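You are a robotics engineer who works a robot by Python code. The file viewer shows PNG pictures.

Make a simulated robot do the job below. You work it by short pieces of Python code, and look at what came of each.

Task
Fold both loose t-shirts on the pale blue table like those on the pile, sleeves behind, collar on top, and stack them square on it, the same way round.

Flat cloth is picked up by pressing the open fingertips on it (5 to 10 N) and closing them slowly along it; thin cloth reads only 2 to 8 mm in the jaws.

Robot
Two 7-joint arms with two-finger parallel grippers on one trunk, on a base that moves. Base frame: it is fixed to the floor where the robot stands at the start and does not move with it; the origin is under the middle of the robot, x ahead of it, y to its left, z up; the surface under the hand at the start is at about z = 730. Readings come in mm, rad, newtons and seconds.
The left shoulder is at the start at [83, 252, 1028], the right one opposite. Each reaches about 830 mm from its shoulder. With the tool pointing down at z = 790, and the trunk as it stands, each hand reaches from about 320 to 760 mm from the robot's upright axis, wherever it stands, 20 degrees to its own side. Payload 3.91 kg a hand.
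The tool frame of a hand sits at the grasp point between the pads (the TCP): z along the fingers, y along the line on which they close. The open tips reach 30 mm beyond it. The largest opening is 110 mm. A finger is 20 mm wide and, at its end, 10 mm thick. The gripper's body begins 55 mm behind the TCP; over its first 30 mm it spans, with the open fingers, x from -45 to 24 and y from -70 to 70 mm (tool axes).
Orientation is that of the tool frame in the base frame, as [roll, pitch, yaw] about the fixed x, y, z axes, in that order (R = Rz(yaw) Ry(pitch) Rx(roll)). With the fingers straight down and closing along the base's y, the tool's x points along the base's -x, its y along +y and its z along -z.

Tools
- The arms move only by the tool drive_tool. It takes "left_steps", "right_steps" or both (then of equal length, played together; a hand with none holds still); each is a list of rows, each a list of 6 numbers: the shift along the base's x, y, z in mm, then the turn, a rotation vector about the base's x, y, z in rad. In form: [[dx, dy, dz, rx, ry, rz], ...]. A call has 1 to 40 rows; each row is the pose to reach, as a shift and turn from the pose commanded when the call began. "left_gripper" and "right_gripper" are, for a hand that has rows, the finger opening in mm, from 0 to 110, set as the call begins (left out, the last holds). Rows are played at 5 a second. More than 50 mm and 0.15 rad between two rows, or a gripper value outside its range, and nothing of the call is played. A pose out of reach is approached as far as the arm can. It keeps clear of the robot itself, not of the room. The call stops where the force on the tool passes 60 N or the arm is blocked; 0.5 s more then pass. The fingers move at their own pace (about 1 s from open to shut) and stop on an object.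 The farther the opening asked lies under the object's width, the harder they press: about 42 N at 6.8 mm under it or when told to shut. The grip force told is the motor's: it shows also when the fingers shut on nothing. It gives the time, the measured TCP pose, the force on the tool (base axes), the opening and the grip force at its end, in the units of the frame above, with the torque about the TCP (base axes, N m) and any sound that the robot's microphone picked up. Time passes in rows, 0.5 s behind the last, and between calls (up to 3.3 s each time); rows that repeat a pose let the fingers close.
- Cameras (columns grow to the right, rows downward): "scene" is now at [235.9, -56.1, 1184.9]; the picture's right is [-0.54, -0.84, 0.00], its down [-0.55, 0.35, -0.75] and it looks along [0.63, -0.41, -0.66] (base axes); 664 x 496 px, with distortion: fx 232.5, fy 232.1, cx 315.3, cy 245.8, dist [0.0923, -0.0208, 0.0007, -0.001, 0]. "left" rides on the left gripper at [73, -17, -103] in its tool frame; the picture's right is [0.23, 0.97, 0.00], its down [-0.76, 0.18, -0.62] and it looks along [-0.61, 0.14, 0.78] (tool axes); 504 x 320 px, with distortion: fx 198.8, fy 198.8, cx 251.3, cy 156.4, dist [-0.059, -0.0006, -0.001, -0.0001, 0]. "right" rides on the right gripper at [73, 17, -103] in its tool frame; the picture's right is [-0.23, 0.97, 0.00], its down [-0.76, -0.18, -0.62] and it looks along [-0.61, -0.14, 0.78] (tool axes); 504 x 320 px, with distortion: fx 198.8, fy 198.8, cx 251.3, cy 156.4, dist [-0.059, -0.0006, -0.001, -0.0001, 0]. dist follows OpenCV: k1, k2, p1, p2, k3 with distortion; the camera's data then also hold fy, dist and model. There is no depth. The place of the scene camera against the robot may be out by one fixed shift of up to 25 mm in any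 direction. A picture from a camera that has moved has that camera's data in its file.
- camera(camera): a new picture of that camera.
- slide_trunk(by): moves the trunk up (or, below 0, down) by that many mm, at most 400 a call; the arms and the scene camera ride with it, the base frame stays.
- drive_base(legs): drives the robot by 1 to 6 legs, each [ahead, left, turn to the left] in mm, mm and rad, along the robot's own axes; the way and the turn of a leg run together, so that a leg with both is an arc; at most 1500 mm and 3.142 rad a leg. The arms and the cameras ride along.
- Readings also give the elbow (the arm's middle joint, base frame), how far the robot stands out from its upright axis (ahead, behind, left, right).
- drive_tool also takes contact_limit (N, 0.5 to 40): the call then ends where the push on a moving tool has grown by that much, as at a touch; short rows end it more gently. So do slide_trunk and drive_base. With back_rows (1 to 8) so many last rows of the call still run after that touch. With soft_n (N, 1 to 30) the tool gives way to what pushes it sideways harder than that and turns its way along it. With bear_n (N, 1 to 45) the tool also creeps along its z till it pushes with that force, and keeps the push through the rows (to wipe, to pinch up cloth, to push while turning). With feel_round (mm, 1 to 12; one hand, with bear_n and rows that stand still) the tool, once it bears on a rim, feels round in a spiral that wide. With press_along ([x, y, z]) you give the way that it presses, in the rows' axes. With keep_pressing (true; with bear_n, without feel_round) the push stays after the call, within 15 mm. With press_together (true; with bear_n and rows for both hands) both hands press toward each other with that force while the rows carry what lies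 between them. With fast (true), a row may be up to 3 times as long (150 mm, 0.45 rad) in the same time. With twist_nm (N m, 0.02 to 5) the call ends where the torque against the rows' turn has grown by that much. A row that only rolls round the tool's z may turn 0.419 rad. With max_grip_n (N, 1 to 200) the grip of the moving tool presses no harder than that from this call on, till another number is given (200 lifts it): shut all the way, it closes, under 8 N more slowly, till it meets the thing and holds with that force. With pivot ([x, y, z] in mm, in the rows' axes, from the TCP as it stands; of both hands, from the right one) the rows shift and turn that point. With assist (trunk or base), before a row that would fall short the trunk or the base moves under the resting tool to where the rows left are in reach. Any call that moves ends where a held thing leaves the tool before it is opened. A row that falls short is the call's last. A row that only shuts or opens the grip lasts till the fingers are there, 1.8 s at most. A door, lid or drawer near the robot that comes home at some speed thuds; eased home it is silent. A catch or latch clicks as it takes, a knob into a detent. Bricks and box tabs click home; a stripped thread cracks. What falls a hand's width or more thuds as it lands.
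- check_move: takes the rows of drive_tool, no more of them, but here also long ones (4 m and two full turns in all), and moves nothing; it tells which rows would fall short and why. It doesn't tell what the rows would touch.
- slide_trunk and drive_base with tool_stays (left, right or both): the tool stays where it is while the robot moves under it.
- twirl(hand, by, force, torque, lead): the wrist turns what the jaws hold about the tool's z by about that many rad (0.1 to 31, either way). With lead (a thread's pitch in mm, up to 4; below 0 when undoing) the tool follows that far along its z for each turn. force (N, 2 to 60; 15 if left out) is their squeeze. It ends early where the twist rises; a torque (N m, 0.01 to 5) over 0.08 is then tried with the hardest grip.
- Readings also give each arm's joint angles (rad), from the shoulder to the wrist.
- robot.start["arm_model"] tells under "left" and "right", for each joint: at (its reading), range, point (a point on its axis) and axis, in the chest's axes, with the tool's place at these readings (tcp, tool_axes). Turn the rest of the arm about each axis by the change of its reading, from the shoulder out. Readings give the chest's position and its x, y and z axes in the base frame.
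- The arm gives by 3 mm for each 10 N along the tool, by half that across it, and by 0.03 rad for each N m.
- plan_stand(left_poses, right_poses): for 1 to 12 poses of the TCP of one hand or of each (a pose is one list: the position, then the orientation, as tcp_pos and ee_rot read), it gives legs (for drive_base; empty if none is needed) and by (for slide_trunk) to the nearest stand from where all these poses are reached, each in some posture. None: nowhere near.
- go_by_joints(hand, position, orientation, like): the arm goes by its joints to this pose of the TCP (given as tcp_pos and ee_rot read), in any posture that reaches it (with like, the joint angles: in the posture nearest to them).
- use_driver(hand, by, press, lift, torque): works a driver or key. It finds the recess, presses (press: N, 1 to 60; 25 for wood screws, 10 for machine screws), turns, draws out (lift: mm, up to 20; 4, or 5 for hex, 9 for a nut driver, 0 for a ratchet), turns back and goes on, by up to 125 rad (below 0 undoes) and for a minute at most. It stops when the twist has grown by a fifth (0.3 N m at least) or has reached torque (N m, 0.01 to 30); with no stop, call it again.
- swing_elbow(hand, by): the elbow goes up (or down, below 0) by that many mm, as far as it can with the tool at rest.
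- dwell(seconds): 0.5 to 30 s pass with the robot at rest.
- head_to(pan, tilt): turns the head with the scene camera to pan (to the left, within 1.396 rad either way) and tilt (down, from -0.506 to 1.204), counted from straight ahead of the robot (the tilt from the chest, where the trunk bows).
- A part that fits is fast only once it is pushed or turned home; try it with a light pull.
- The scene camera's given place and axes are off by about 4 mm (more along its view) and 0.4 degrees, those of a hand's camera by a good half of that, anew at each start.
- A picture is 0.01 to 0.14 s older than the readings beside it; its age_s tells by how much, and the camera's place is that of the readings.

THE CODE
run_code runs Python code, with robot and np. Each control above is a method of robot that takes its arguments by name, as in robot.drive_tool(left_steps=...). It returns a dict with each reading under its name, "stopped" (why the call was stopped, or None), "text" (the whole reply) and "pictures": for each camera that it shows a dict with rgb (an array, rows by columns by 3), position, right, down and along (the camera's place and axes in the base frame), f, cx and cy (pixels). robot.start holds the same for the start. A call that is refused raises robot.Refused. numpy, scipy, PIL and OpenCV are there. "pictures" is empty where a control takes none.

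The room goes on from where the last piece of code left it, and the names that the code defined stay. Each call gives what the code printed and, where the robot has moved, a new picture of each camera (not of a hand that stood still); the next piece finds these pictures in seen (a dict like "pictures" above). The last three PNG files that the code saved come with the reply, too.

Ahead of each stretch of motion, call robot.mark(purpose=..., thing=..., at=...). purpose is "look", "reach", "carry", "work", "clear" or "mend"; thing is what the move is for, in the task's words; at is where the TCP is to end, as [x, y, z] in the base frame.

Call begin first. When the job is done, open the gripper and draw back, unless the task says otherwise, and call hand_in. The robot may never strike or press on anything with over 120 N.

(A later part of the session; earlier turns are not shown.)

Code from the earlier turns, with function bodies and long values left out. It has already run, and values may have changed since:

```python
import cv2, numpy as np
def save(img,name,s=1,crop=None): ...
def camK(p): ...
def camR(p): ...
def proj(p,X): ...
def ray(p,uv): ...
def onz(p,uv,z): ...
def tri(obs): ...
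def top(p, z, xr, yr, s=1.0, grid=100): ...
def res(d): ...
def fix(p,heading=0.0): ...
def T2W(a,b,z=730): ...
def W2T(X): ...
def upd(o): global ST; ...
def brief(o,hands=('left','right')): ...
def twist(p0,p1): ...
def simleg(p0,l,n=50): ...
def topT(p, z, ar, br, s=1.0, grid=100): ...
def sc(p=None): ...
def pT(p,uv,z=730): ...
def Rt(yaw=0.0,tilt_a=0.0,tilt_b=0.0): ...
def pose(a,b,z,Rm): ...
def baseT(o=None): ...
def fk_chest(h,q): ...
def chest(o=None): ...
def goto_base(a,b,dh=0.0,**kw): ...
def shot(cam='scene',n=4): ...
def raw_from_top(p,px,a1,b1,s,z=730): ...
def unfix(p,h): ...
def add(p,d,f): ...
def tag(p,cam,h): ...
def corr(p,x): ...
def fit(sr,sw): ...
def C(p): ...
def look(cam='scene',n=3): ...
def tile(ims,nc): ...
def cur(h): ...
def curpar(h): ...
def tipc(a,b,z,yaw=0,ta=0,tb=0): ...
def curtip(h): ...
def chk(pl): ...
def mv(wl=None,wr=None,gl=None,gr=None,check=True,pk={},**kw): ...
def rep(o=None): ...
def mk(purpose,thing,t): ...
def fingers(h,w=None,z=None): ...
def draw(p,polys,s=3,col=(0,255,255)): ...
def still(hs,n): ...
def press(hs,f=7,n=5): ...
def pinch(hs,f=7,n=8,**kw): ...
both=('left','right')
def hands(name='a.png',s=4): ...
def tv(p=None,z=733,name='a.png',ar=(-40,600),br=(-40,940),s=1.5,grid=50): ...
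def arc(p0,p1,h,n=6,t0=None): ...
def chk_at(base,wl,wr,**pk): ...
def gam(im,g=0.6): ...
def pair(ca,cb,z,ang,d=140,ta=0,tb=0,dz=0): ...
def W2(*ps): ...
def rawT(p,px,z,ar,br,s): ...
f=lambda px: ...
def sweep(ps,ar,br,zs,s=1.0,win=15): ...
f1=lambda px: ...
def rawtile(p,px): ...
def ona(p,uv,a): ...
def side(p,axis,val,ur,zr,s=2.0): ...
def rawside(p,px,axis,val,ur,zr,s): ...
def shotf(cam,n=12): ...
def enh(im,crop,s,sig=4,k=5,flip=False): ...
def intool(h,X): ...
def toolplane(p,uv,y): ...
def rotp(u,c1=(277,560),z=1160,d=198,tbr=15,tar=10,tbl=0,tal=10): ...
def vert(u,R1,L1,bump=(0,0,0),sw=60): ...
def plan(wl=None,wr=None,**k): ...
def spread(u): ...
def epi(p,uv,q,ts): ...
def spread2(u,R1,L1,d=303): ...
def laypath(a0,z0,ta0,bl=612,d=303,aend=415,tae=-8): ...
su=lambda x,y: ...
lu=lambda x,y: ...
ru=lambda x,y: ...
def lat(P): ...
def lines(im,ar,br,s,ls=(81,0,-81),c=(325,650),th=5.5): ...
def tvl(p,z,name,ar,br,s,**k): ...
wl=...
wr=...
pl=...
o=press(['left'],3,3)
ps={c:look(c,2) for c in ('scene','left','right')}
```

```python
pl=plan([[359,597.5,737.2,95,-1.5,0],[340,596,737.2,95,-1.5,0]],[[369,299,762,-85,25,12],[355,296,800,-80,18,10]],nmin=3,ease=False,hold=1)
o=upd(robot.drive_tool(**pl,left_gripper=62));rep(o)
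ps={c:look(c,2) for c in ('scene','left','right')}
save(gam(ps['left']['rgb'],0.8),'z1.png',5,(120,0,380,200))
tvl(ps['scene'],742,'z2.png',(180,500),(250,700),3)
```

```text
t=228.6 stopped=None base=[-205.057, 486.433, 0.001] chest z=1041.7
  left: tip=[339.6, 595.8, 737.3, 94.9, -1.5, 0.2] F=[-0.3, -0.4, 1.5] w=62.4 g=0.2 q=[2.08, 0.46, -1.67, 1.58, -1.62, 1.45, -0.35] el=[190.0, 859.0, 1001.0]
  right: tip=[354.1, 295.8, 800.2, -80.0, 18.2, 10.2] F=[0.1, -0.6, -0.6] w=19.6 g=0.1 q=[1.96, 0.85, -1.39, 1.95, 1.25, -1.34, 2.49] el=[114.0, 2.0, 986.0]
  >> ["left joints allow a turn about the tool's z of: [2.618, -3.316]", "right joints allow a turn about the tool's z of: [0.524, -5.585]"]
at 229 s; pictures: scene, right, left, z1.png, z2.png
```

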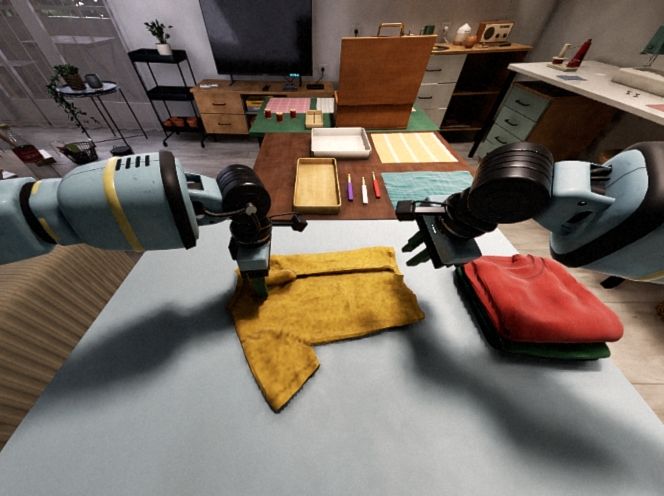

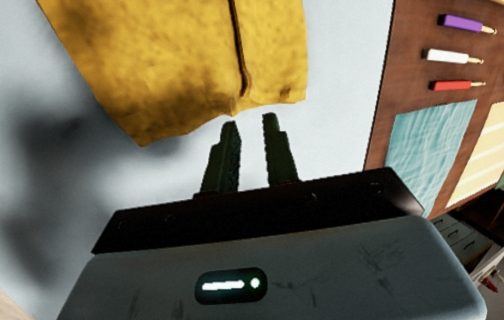

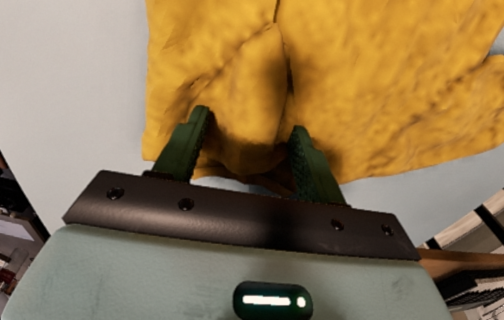

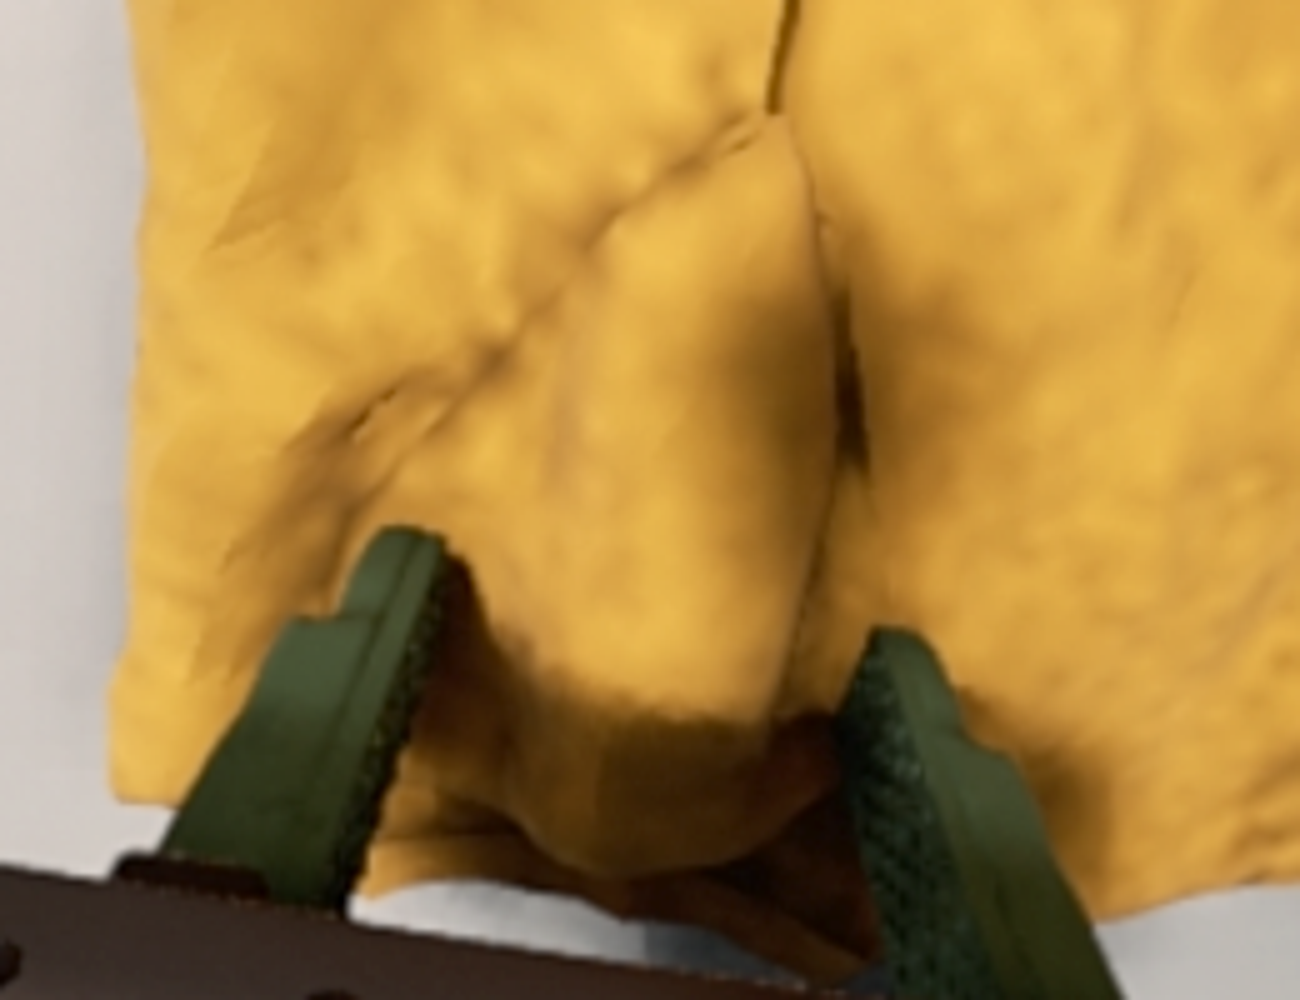

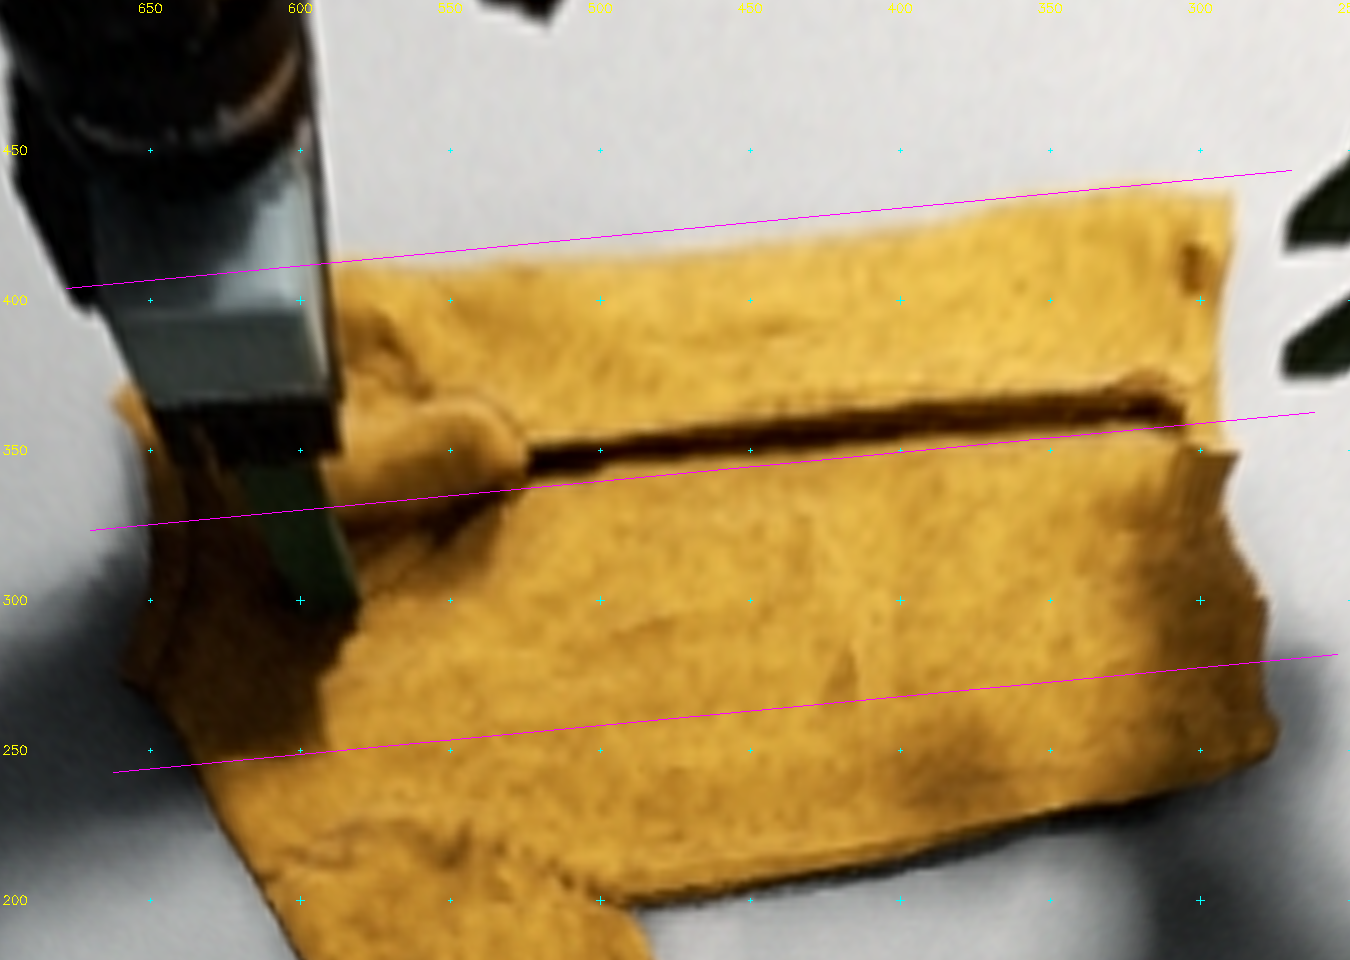

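```python
pl=plan([[328,594.5,737.4,95,-1.5,0]],None,nmin=2,ease=False,hold=1)
o=upd(robot.drive_tool(**pl,left_gripper=86));rep(o)
wl=[[326,594,765,95,0,0],[290,580,810,95,0,0]]
mk('clear','yellow t-shirt: let go of the far side',wl[-1])
o=mv(wl,None,pk=dict(step=30))
for base in ((-205,486),(-235,440),(-260,420),(-280,420)):
    n,t=chk_at(base,[[122,538,790,95,0,0],[122,538,737,95,0,0],[130,540,790,95,0,0],[250,550,850,95,-10,0],[385,563,752,95,-20,0],[420,566,752,95,-20,0]],
       [[255,288,790,-85,0,0],[255,288,738,-85,0,0],[258,288,750,-85,0,0],[280,290,765,-85,-10,0],[310,293,750,-85,-20,0],[345,296,750,-85,-20,0]])
    print(base,n,[x[:150] for x in t.split('\n')])
ps={c:look(c,3) for c in ('scene','left','right')}
tvl(ps['scene'],738,'z2.png',(80,480),(240,700),2.6)
tvl(ps['left'],742,'z1.png',(200,450),(440,700),3.5)
```

```text
t=229.5 stopped=None base=[-205.057, 486.433, 0.001] chest z=1041.7
  left: tip=[328.4, 594.2, 736.9, 95.0, -1.3, 0.2] F=[-0.5, -0.4, 2.2] w=86.4 g=0.8 q=[2.08, 0.48, -1.67, 1.64, -1.64, 1.45, -0.31] el=[189.0, 863.0, 1001.0]
  right: tip=[354.1, 296.0, 799.9, -80.0, 18.2, 10.3] F=[0.1, -0.6, -0.6] w=19.6 g=0.1 q=[1.96, 0.85, -1.39, 1.95, 1.25, -1.34, 2.49] el=[114.0, 2.0, 986.0]
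  >> ["left joints allow a turn about the tool's z of: [2.618, -3.316]"]
t=230.7 stopped=None base=[-205.148, 486.392, 0.001] chest z=1041.7
  left: tip=[289.7, 580.5, 809.7, 94.9, -0.3, -0.3] F=[-0.1, -0.2, -0.3] w=86.4 g=0.0 q=[2.18, 0.51, -1.6, 1.83, -1.55, 1.55, -0.16] el=[186.0, 872.0, 1035.0]
  right: tip=[354.1, 295.9, 799.8, -80.0, 18.2, 10.3] F=[0.1, -0.7, -0.4] w=19.6 g=0.0 q=[1.96, 0.85, -1.39, 1.95, 1.25, -1.34, 2.49] el=[114.0, 2.0, 986.0]
  >> ["left joints allow a turn about the tool's z of: [2.793, -3.142]"]
(-205, 486) 18 ['every row is in reach']
(-235, 440) 17 ['left hand would fall short: row 17 (row 17: the arm is stretched; short by 19.0 mm and 0.0 rad; the last pose is in reach with the trunk moved by -100']
(-260, 420) 16 ['left hand would fall short: row 15, 16 (row 15: the arm is stretched; short by 10.0 mm and 0.0 rad; the last pose is in reach with the trunk moved by ']
(-280, 420) 16 ['left hand would fall short: row 15, 16 (row 15: the arm is stretched; short by 31.0 mm and 0.0 rad; no clear posture reaches the last pose from here; ']
at 231 s; pictures: scene, left, z2.png, z1.png
```

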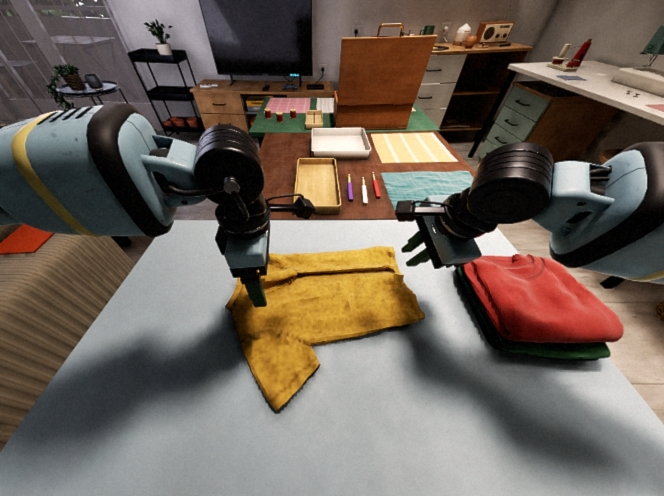

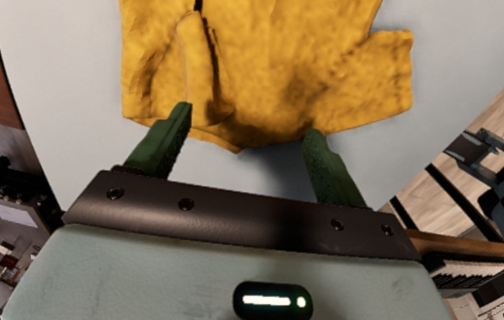

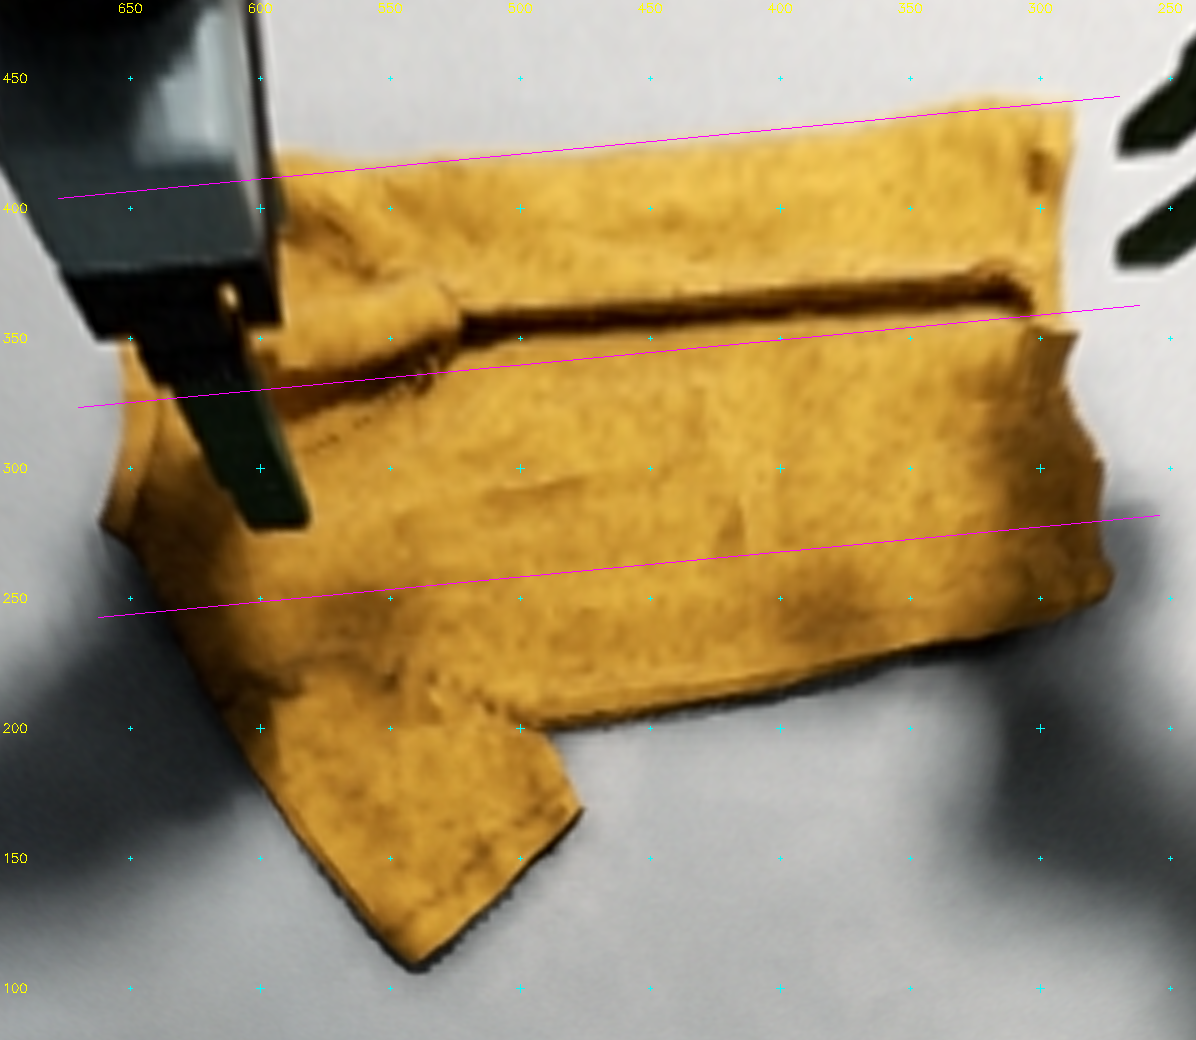

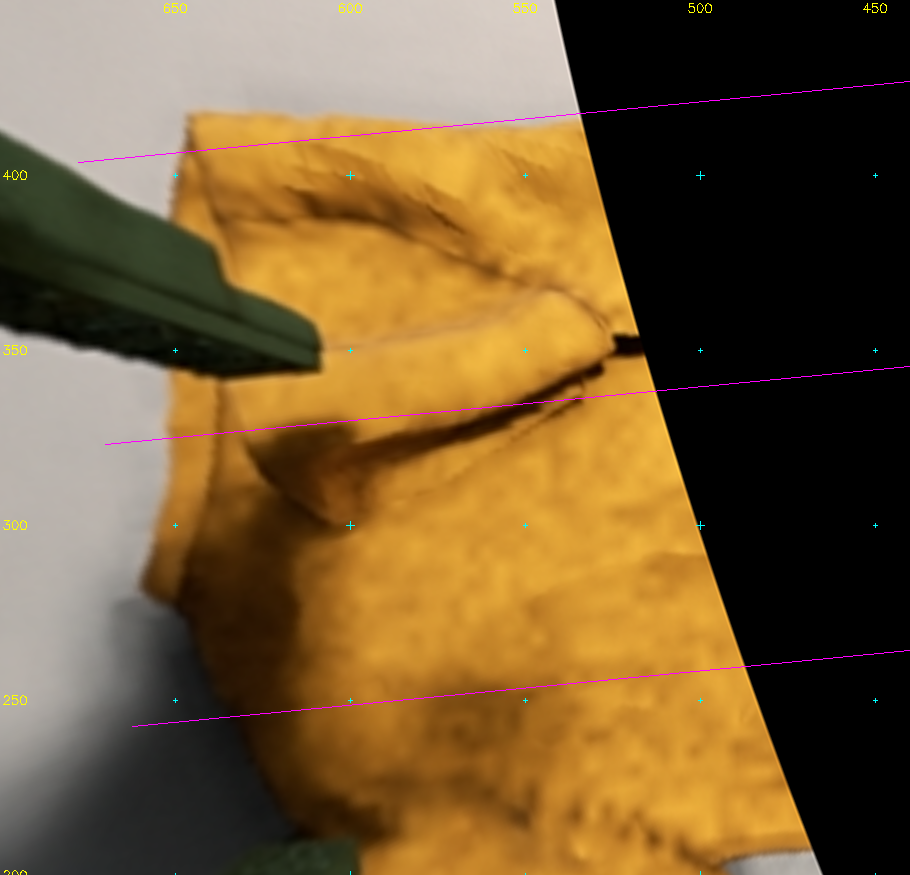

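```python
wl=[[180,552,800,95,0,0],[126,539,775,95,0,0],[122,538,756,95,0,0]]
wr=[[300,292,795,-83,8,4],[254,290,775,-83,0,0],[250,290,758,-83,0,0]]
mk('reach','yellow t-shirt: near cuff and hem corner',[122,538,738,95,0,0])
o=mv(wl,wr,gl=36,gr=30)
ps={c:look(c,3) for c in ('scene','left','right')}
def tvf(h,z,ar,br,s):
    im=tv(ps[h],z,None,ar,br,s,grid=25)
    for P in fingers(h):
        Q=np.array([W2T(x) for x in P]);cv2.polylines(im,[np.c_[(br[1]-Q[:,1])*s,(ar[1]-Q[:,0])*s].round().astype(np.int32)],True,(255,0,255),1)
    return im
save(np.hstack([tvf('left',735,(70,220),(460,610),5),tvf('right',740,(200,350),(240,390),5)]),'z1.png')
save(gam(ps['right']['rgb'],0.8),'z2.png',5,(130,0,370,200))
```

```text
t=232.3 stopped=None base=[-205.057, 486.433, 0.001] chest z=1041.6
  left: tip=[121.6, 537.7, 756.6, 95.4, 0.0, 0.1] F=[-0.5, -0.2, 0.1] w=37.4 g=0.1 q=[2.1, 0.39, -1.71, 2.3, -1.72, 1.49, 0.44] el=[198.0, 835.0, 1007.0]
  right: tip=[250.4, 289.4, 758.7, -83.2, -0.2, -0.3] F=[0.1, -0.2, 0.5] w=30.4 g=0.1 q=[1.93, 0.81, -1.45, 2.06, 1.4, -1.61, 2.68] el=[120.0, 11.0, 975.0]
  >> ["left joints allow a turn about the tool's z of: [3.491, -2.618]", "right joints allow a turn about the tool's z of: [0.349, -5.585]"]
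at 232 s; pictures: scene, right, left, z1.png, z2.png
```

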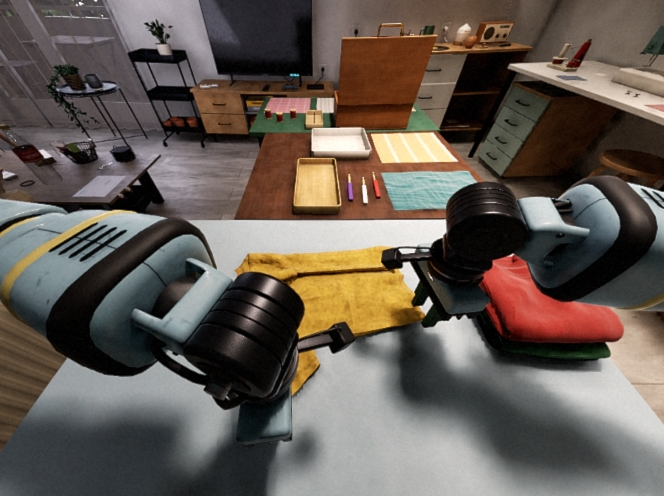

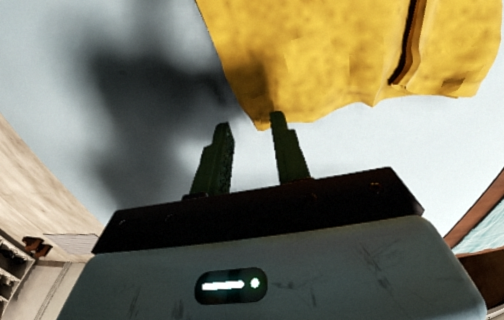

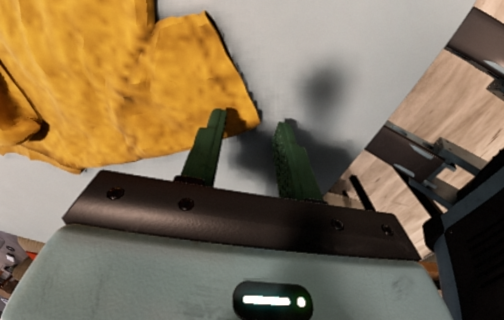

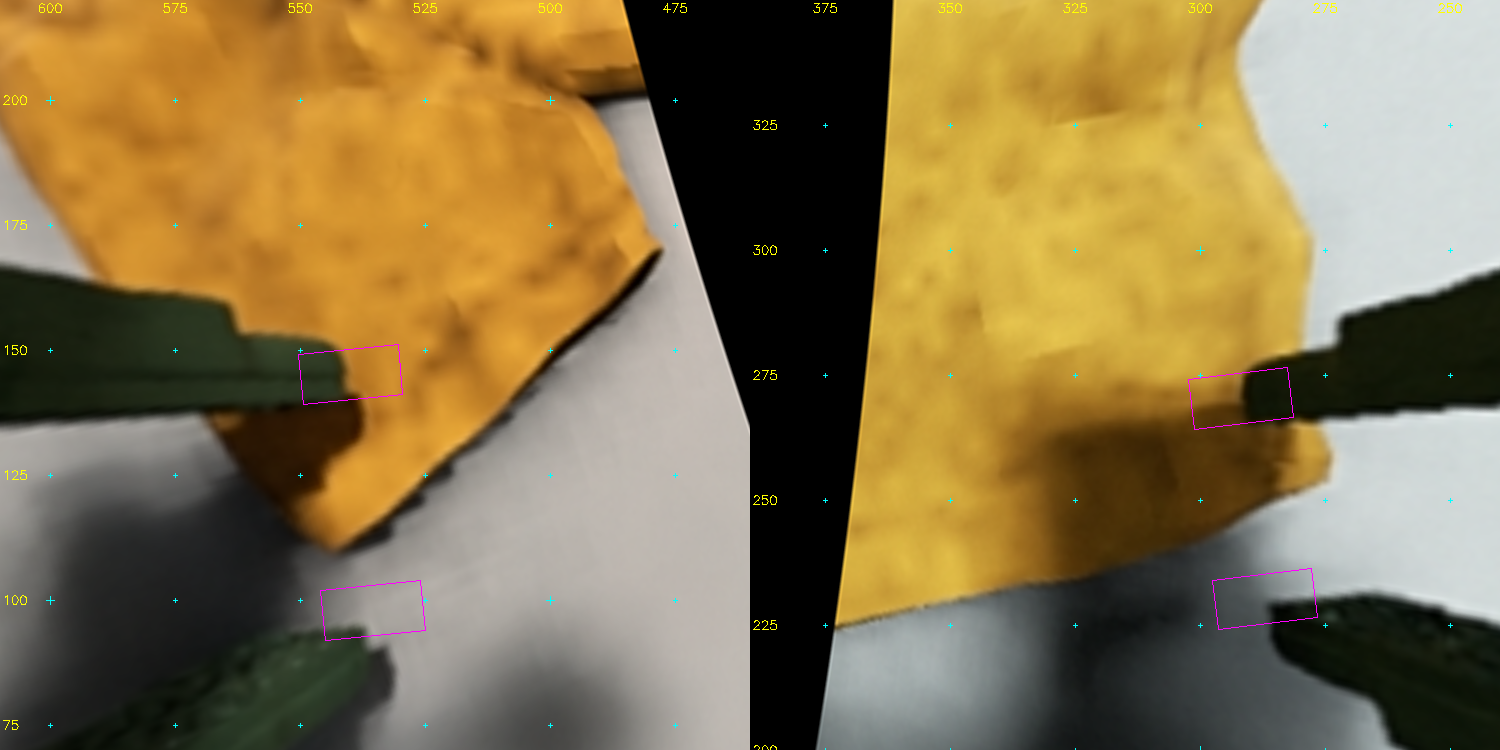

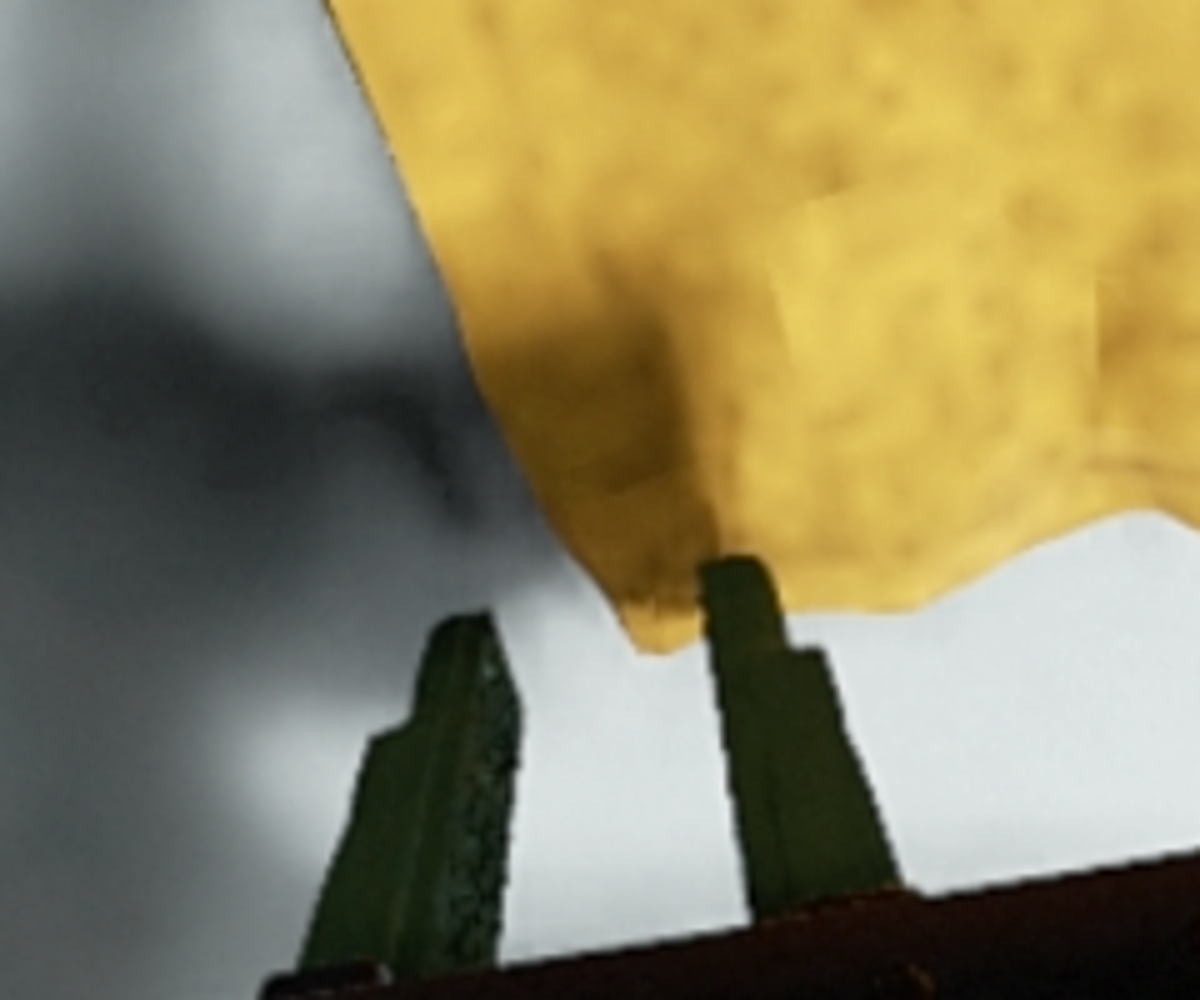

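```python
o=mv([[126,541,737,95,0,0]],[[254,292,739,-83,0,0]],pk=dict(step=8))
o=press(both,7,5)
o=pinch(both,7,7,max_grip_n=30)
ps={c:look(c,3) for c in ('scene','left','right')}
save(np.hstack([draw(ps['left'],[],4)[0:800,480:1480],draw(ps['right'],[],4)[0:800,480:1480]]),'z1.png',0.95)
tvl(ps['scene'],738,'z2.png',(80,480),(240,700),2.6)
```

```text
t=233.3 stopped=None base=[-205.057, 486.433, 0.001] chest z=1041.3
  left: tip=[126.3, 541.4, 736.4, 94.9, -0.1, 0.1] F=[-0.3, 0.2, 0.1] w=37.4 g=0.0 q=[2.07, 0.4, -1.75, 2.27, -1.78, 1.47, 0.41] el=[197.0, 839.0, 995.0]
  right: tip=[253.7, 292.2, 738.8, -82.8, 0.1, 0.1] F=[0.3, -0.1, 0.4] w=30.4 g=0.2 q=[1.91, 0.8, -1.49, 2.04, 1.36, -1.56, 2.67] el=[121.0, 13.0, 969.0]
  >> ["left joints allow a turn about the tool's z of: [3.491, -2.793]", "right joints allow a turn about the tool's z of: [0.349, -5.585]"]
t=234.6 stopped=None base=[-205.148, 486.392, 0.001] chest z=1041.5
  left: tip=[126.6, 541.2, 732.6, 95.0, 0.3, 0.1] F=[1.0, 0.1, 8.0] w=37.2 g=0.0 q=[2.06, 0.4, -1.76, 2.27, -1.79, 1.47, 0.42] el=[196.0, 839.0, 992.0]
  right: tip=[253.9, 292.5, 735.0, -82.8, 0.5, 0.1] F=[-0.2, 1.2, 6.6] w=30.4 g=0.0 q=[1.9, 0.8, -1.49, 2.04, 1.35, -1.55, 2.67] el=[120.0, 13.0, 966.0]
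  >> ['left_mean force: [0.36, 0.03, 4.53]', 'right_mean force: [-0.07, 0.69, 4.65]', "left joints allow a turn about the tool's z of: [3.491, -2.793]", "right joints allow a turn about the tool's z of: [0.349, -5.585]"]
t=237.4 stopped=None base=[-205.057, 486.433, 0.001] chest z=1041.4
  left: tip=[126.8, 540.7, 732.8, 94.7, 0.3, -0.2] F=[-0.4, -1.5, 6.7] w=2.8 g=25.7 q=[2.06, 0.4, -1.75, 2.28, -1.79, 1.46, 0.41] el=[196.0, 839.0, 992.0]
  right: tip=[255.1, 292.9, 735.1, -82.8, 0.5, 0.2] F=[-1.0, -0.3, 9.2] w=2.4 g=25.5 q=[1.9, 0.8, -1.49, 2.04, 1.35, -1.55, 2.67] el=[121.0, 14.0, 966.0]
  >> ['left_mean force: [-0.61, -1.18, 7.33]', 'right_mean force: [-0.69, -0.73, 6.97]', "left joints allow a turn about the tool's z of: [3.491, -2.793]", "right joints allow a turn about the tool's z of: [0.349, -5.585]"]
at 237 s; pictures: scene, right, left, z1.png, z2.png
```

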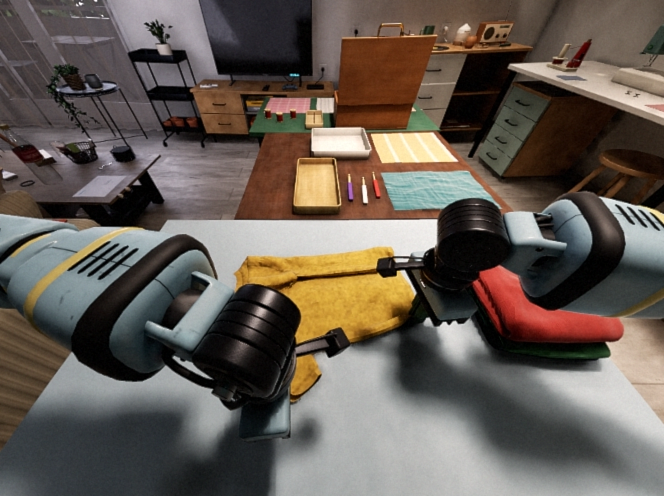

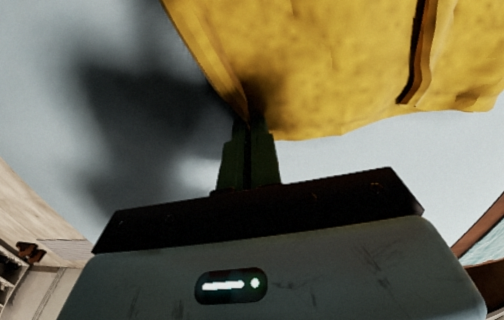

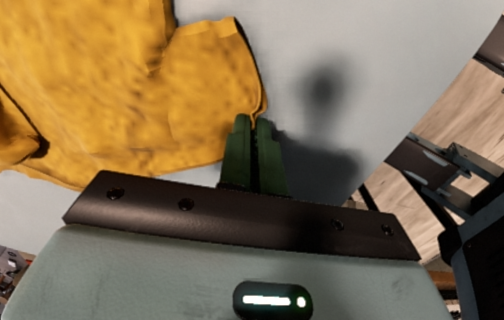

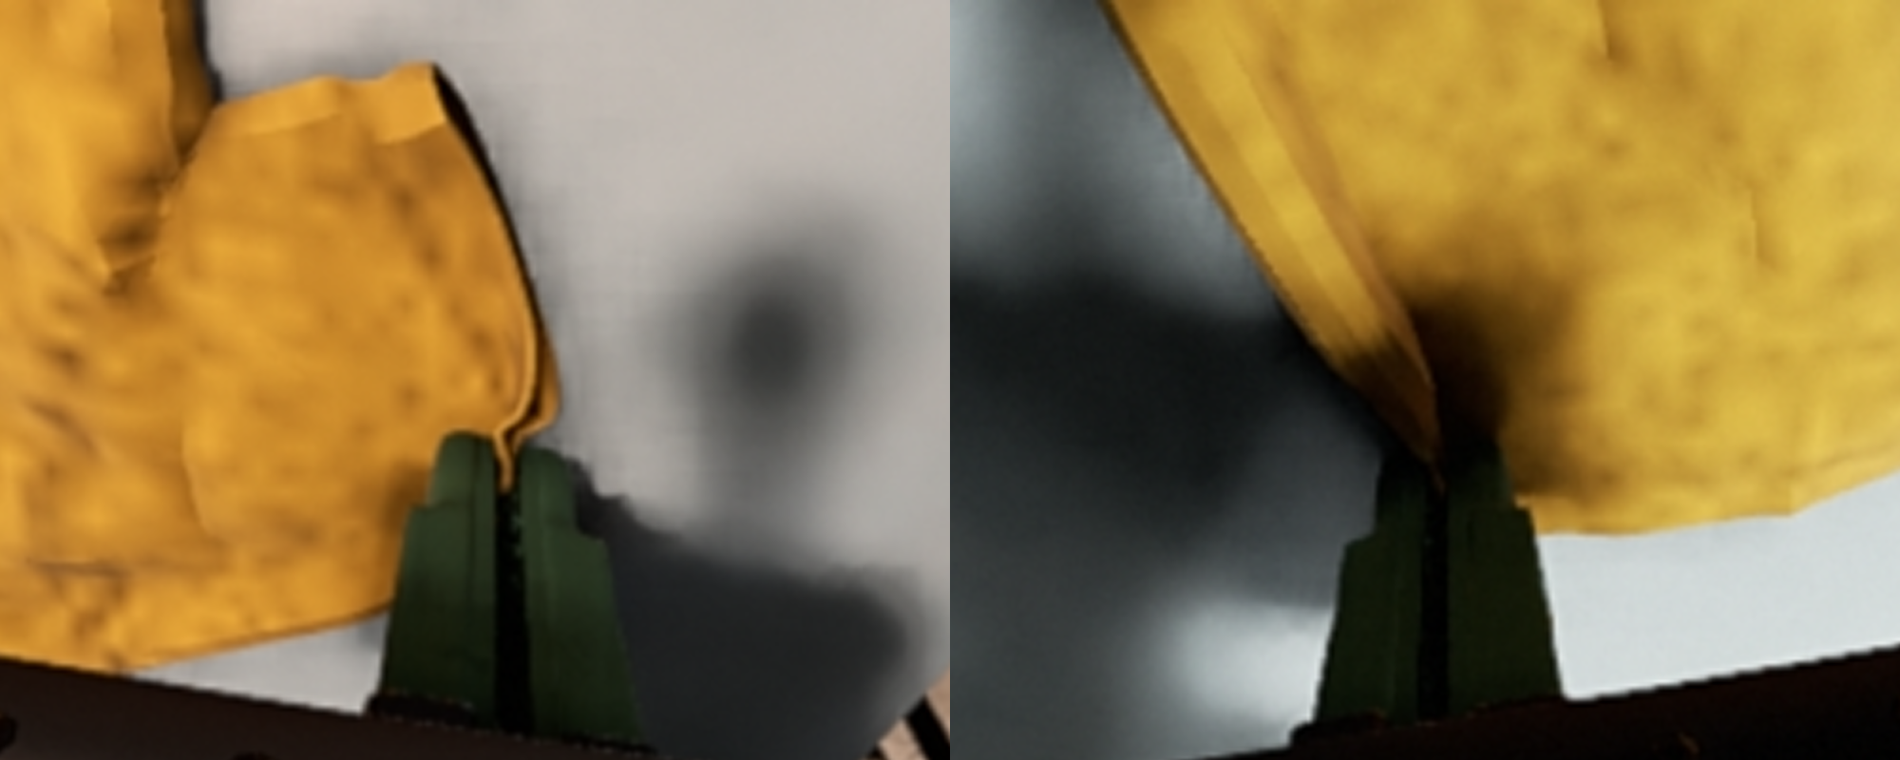

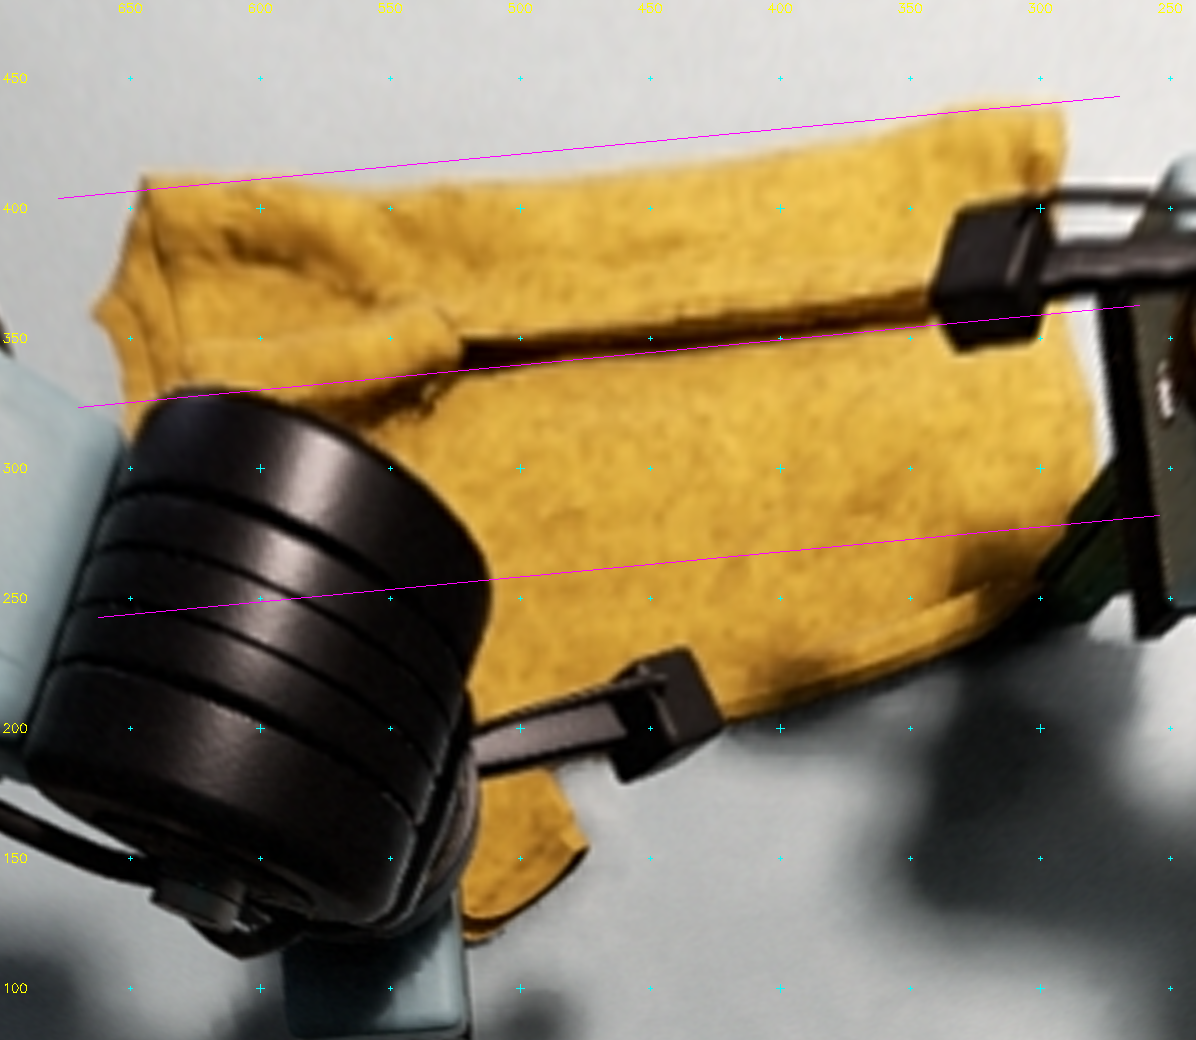

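```python
pl0=curtip('left');pr0=curtip('right');pl0[2]+=2;pr0[2]+=2
wl=arc(pl0,[353,568,761,97,-20,0],62)
wr=arc(pr0,[306,299,749,-83,-25,0],14)
wl[0][2]+=2;wr[0][2]+=4
for a_,b_ in zip(wl,wr): print(np.round(a_),np.round(b_))
mk('work','yellow t-shirt: fold the near side onto the back',wl[-1])
o=mv(wl,wr,pk=dict(nmin=13))
ps={c:look(c,3) for c in ('scene','left','right')}
tvl(ps['scene'],740,'z2.png',(180,480),(240,700),3,c=(314,650),th=6.5)
save(np.hstack([draw(ps['left'],[],4)[0:800,400:1700],draw(ps['right'],[],4)[0:800,600:1500]]),'z1.png',0.85)
```

```text
[153. 544. 771.  95.  -2.  -0.] [261. 294. 749. -83.  -3.   0.]
[193. 549. 796.  95.  -6.  -0.] [270. 295. 753. -83.  -7.   0.]
[240. 554. 810.  96. -10.  -0.] [281. 296. 757. -83. -12.   0.]
[287. 560. 807.  96. -14.  -0.] [291. 297. 758. -83. -18.   0.]
[327. 565. 789.  97. -18.  -0.] [300. 298. 755. -83. -22.   0.]
[353. 568. 761.  97. -20.   0.] [306. 299. 749. -83. -25.   0.]
t=240.5 stopped=None base=[-205.057, 486.433, 0.001] chest z=1040.6
  left: tip=[352.2, 569.0, 759.0, 97.0, -20.0, 0.1] F=[0.1, 0.1, 0.3] w=2.8 g=24.7 q=[2.07, 0.24, -1.61, 1.11, -1.36, 1.7, -0.56] el=[209.0, 785.0, 997.0]
  right: tip=[304.9, 298.5, 745.7, -82.8, -25.3, 0.0] F=[-0.2, 0.7, 1.4] w=2.4 g=26.1 q=[1.93, 0.53, -1.45, 1.38, 1.71, -1.82, 2.32] el=[172.0, 91.0, 963.0]
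  >> ["left joints allow a turn about the tool's z of: [2.443, -3.665]", "right joints allow a turn about the tool's z of: [0.698, -5.236]"]
at 240 s; pictures: scene, right, left, z2.png, z1.png
```

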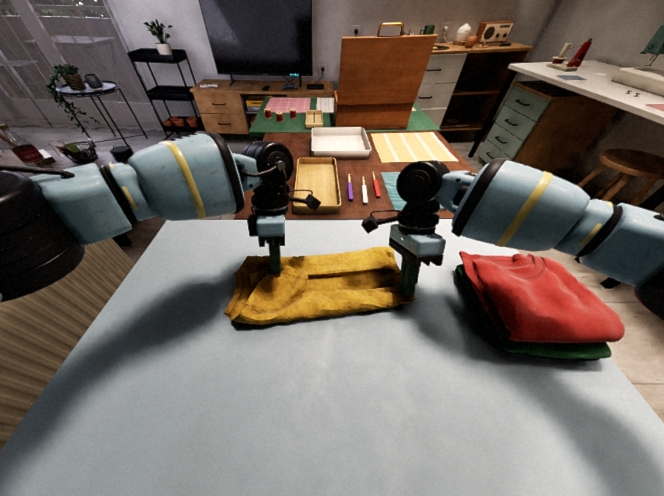

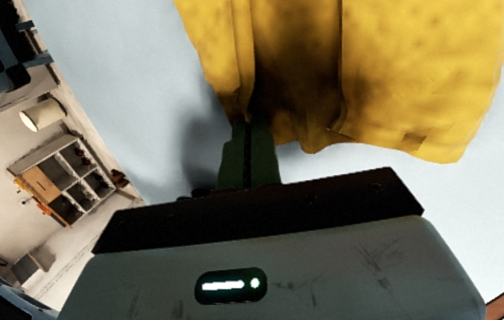

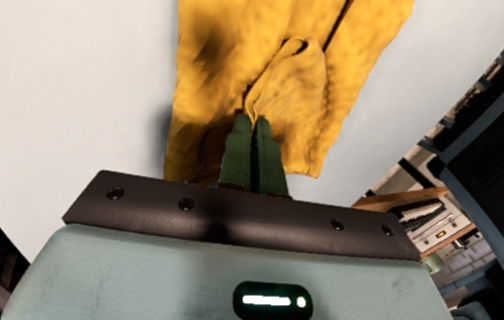

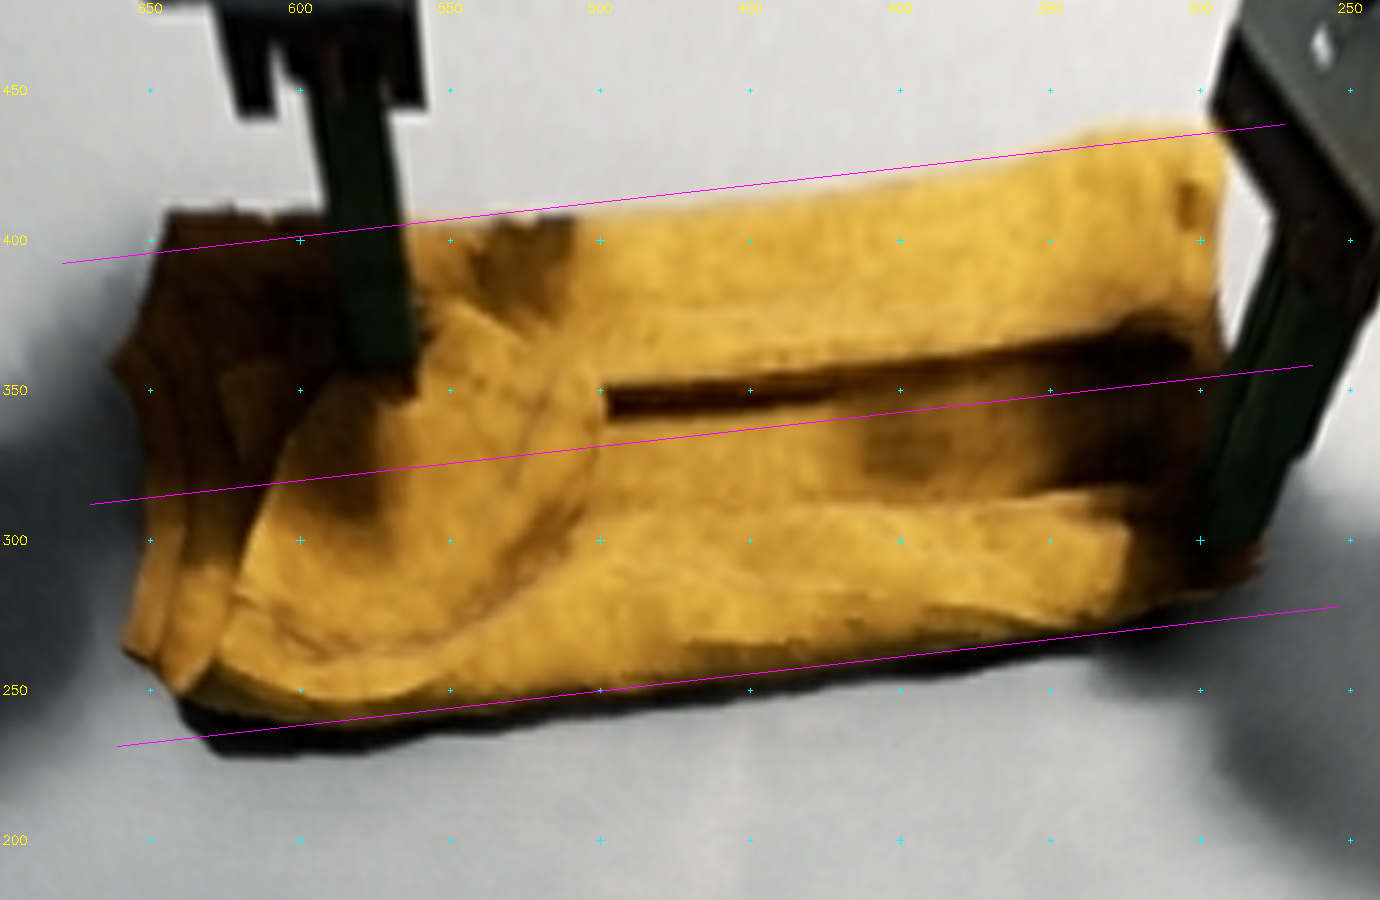

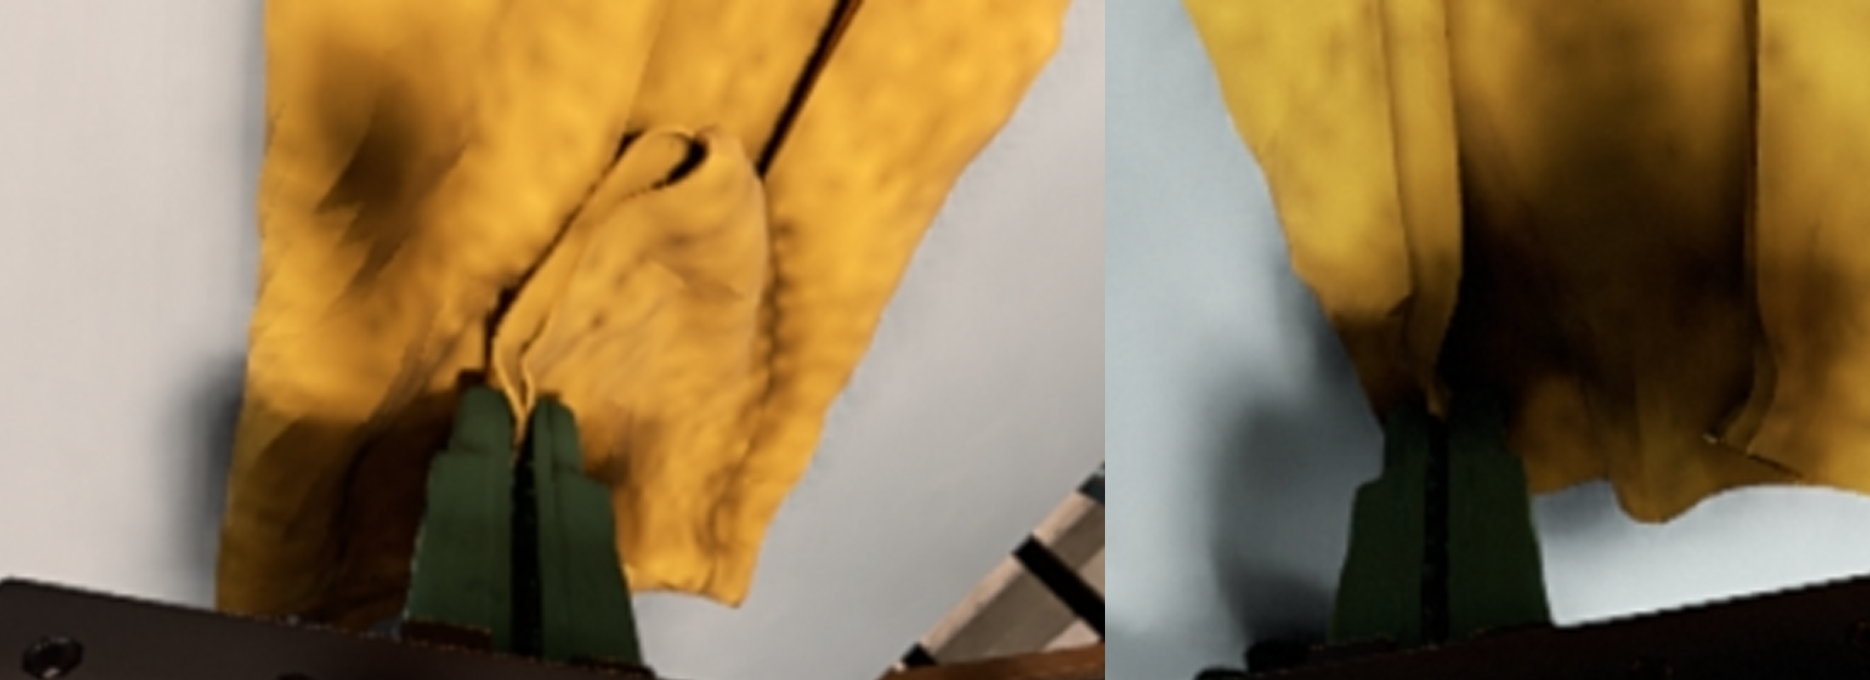

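```python
wl=[[358,569.5,760,97,-20,0],[384,572,757,97,-20,0],[396,573,770,97,-16,0],[395,570,830,97,-8,0]]
wr=[[309,299,751,-83,-25,0],[330,301,751,-83,-25,0],[340,302,766,-83,-20,0],[335,295,830,-75,-8,0]]
mk('clear','yellow t-shirt: let go of the near side',wl[-1])
pl=plan(wl,wr,step=16)
for k in pl: pl[k]=[[0,0,(3 if k[0]=='r' else 0),0,0,0]]*1+pl[k]
print(chk(pl))
o=upd(robot.drive_tool(**pl,left_gripper=20,right_gripper=18));rep(o)
ps={c:look(c,4) for c in ('scene','left','right')}
tvl(ps['scene'],740,'z2.png',(180,480),(240,700),3,c=(314,650),th=6.5)
a=tvl(ps['left'],742,None,(200,470),(440,700),3,c=(314,650),th=6.5);b=tvl(ps['right'],742,None,(200,470),(240,440),3,c=(314,650),th=6.5)
save(np.hstack([a,b]),'z1.png')
```

```text
every row is in reach
t=242.6 stopped=None base=[-205.148, 486.392, 0.001] chest z=1041.0
  left: tip=[394.6, 569.4, 830.2, 97.0, -8.3, 0.0] F=[-0.3, -0.2, 0.0] w=19.6 g=0.1 q=[2.2, 0.25, -1.58, 1.13, -1.42, 1.68, -0.55] el=[210.0, 789.0, 1042.0]
  right: tip=[335.5, 294.5, 830.7, -75.4, -8.0, -0.3] F=[-0.3, 0.2, 0.8] w=18.4 g=0.0 q=[2.08, 0.61, -1.4, 1.58, 1.62, -1.78, 2.29] el=[165.0, 64.0, 1011.0]
  >> ["left joints allow a turn about the tool's z of: [2.443, -3.665]", "right joints allow a turn about the tool's z of: [0.698, -5.236]"]
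at 243 s; pictures: scene, right, left, z2.png, z1.png
```

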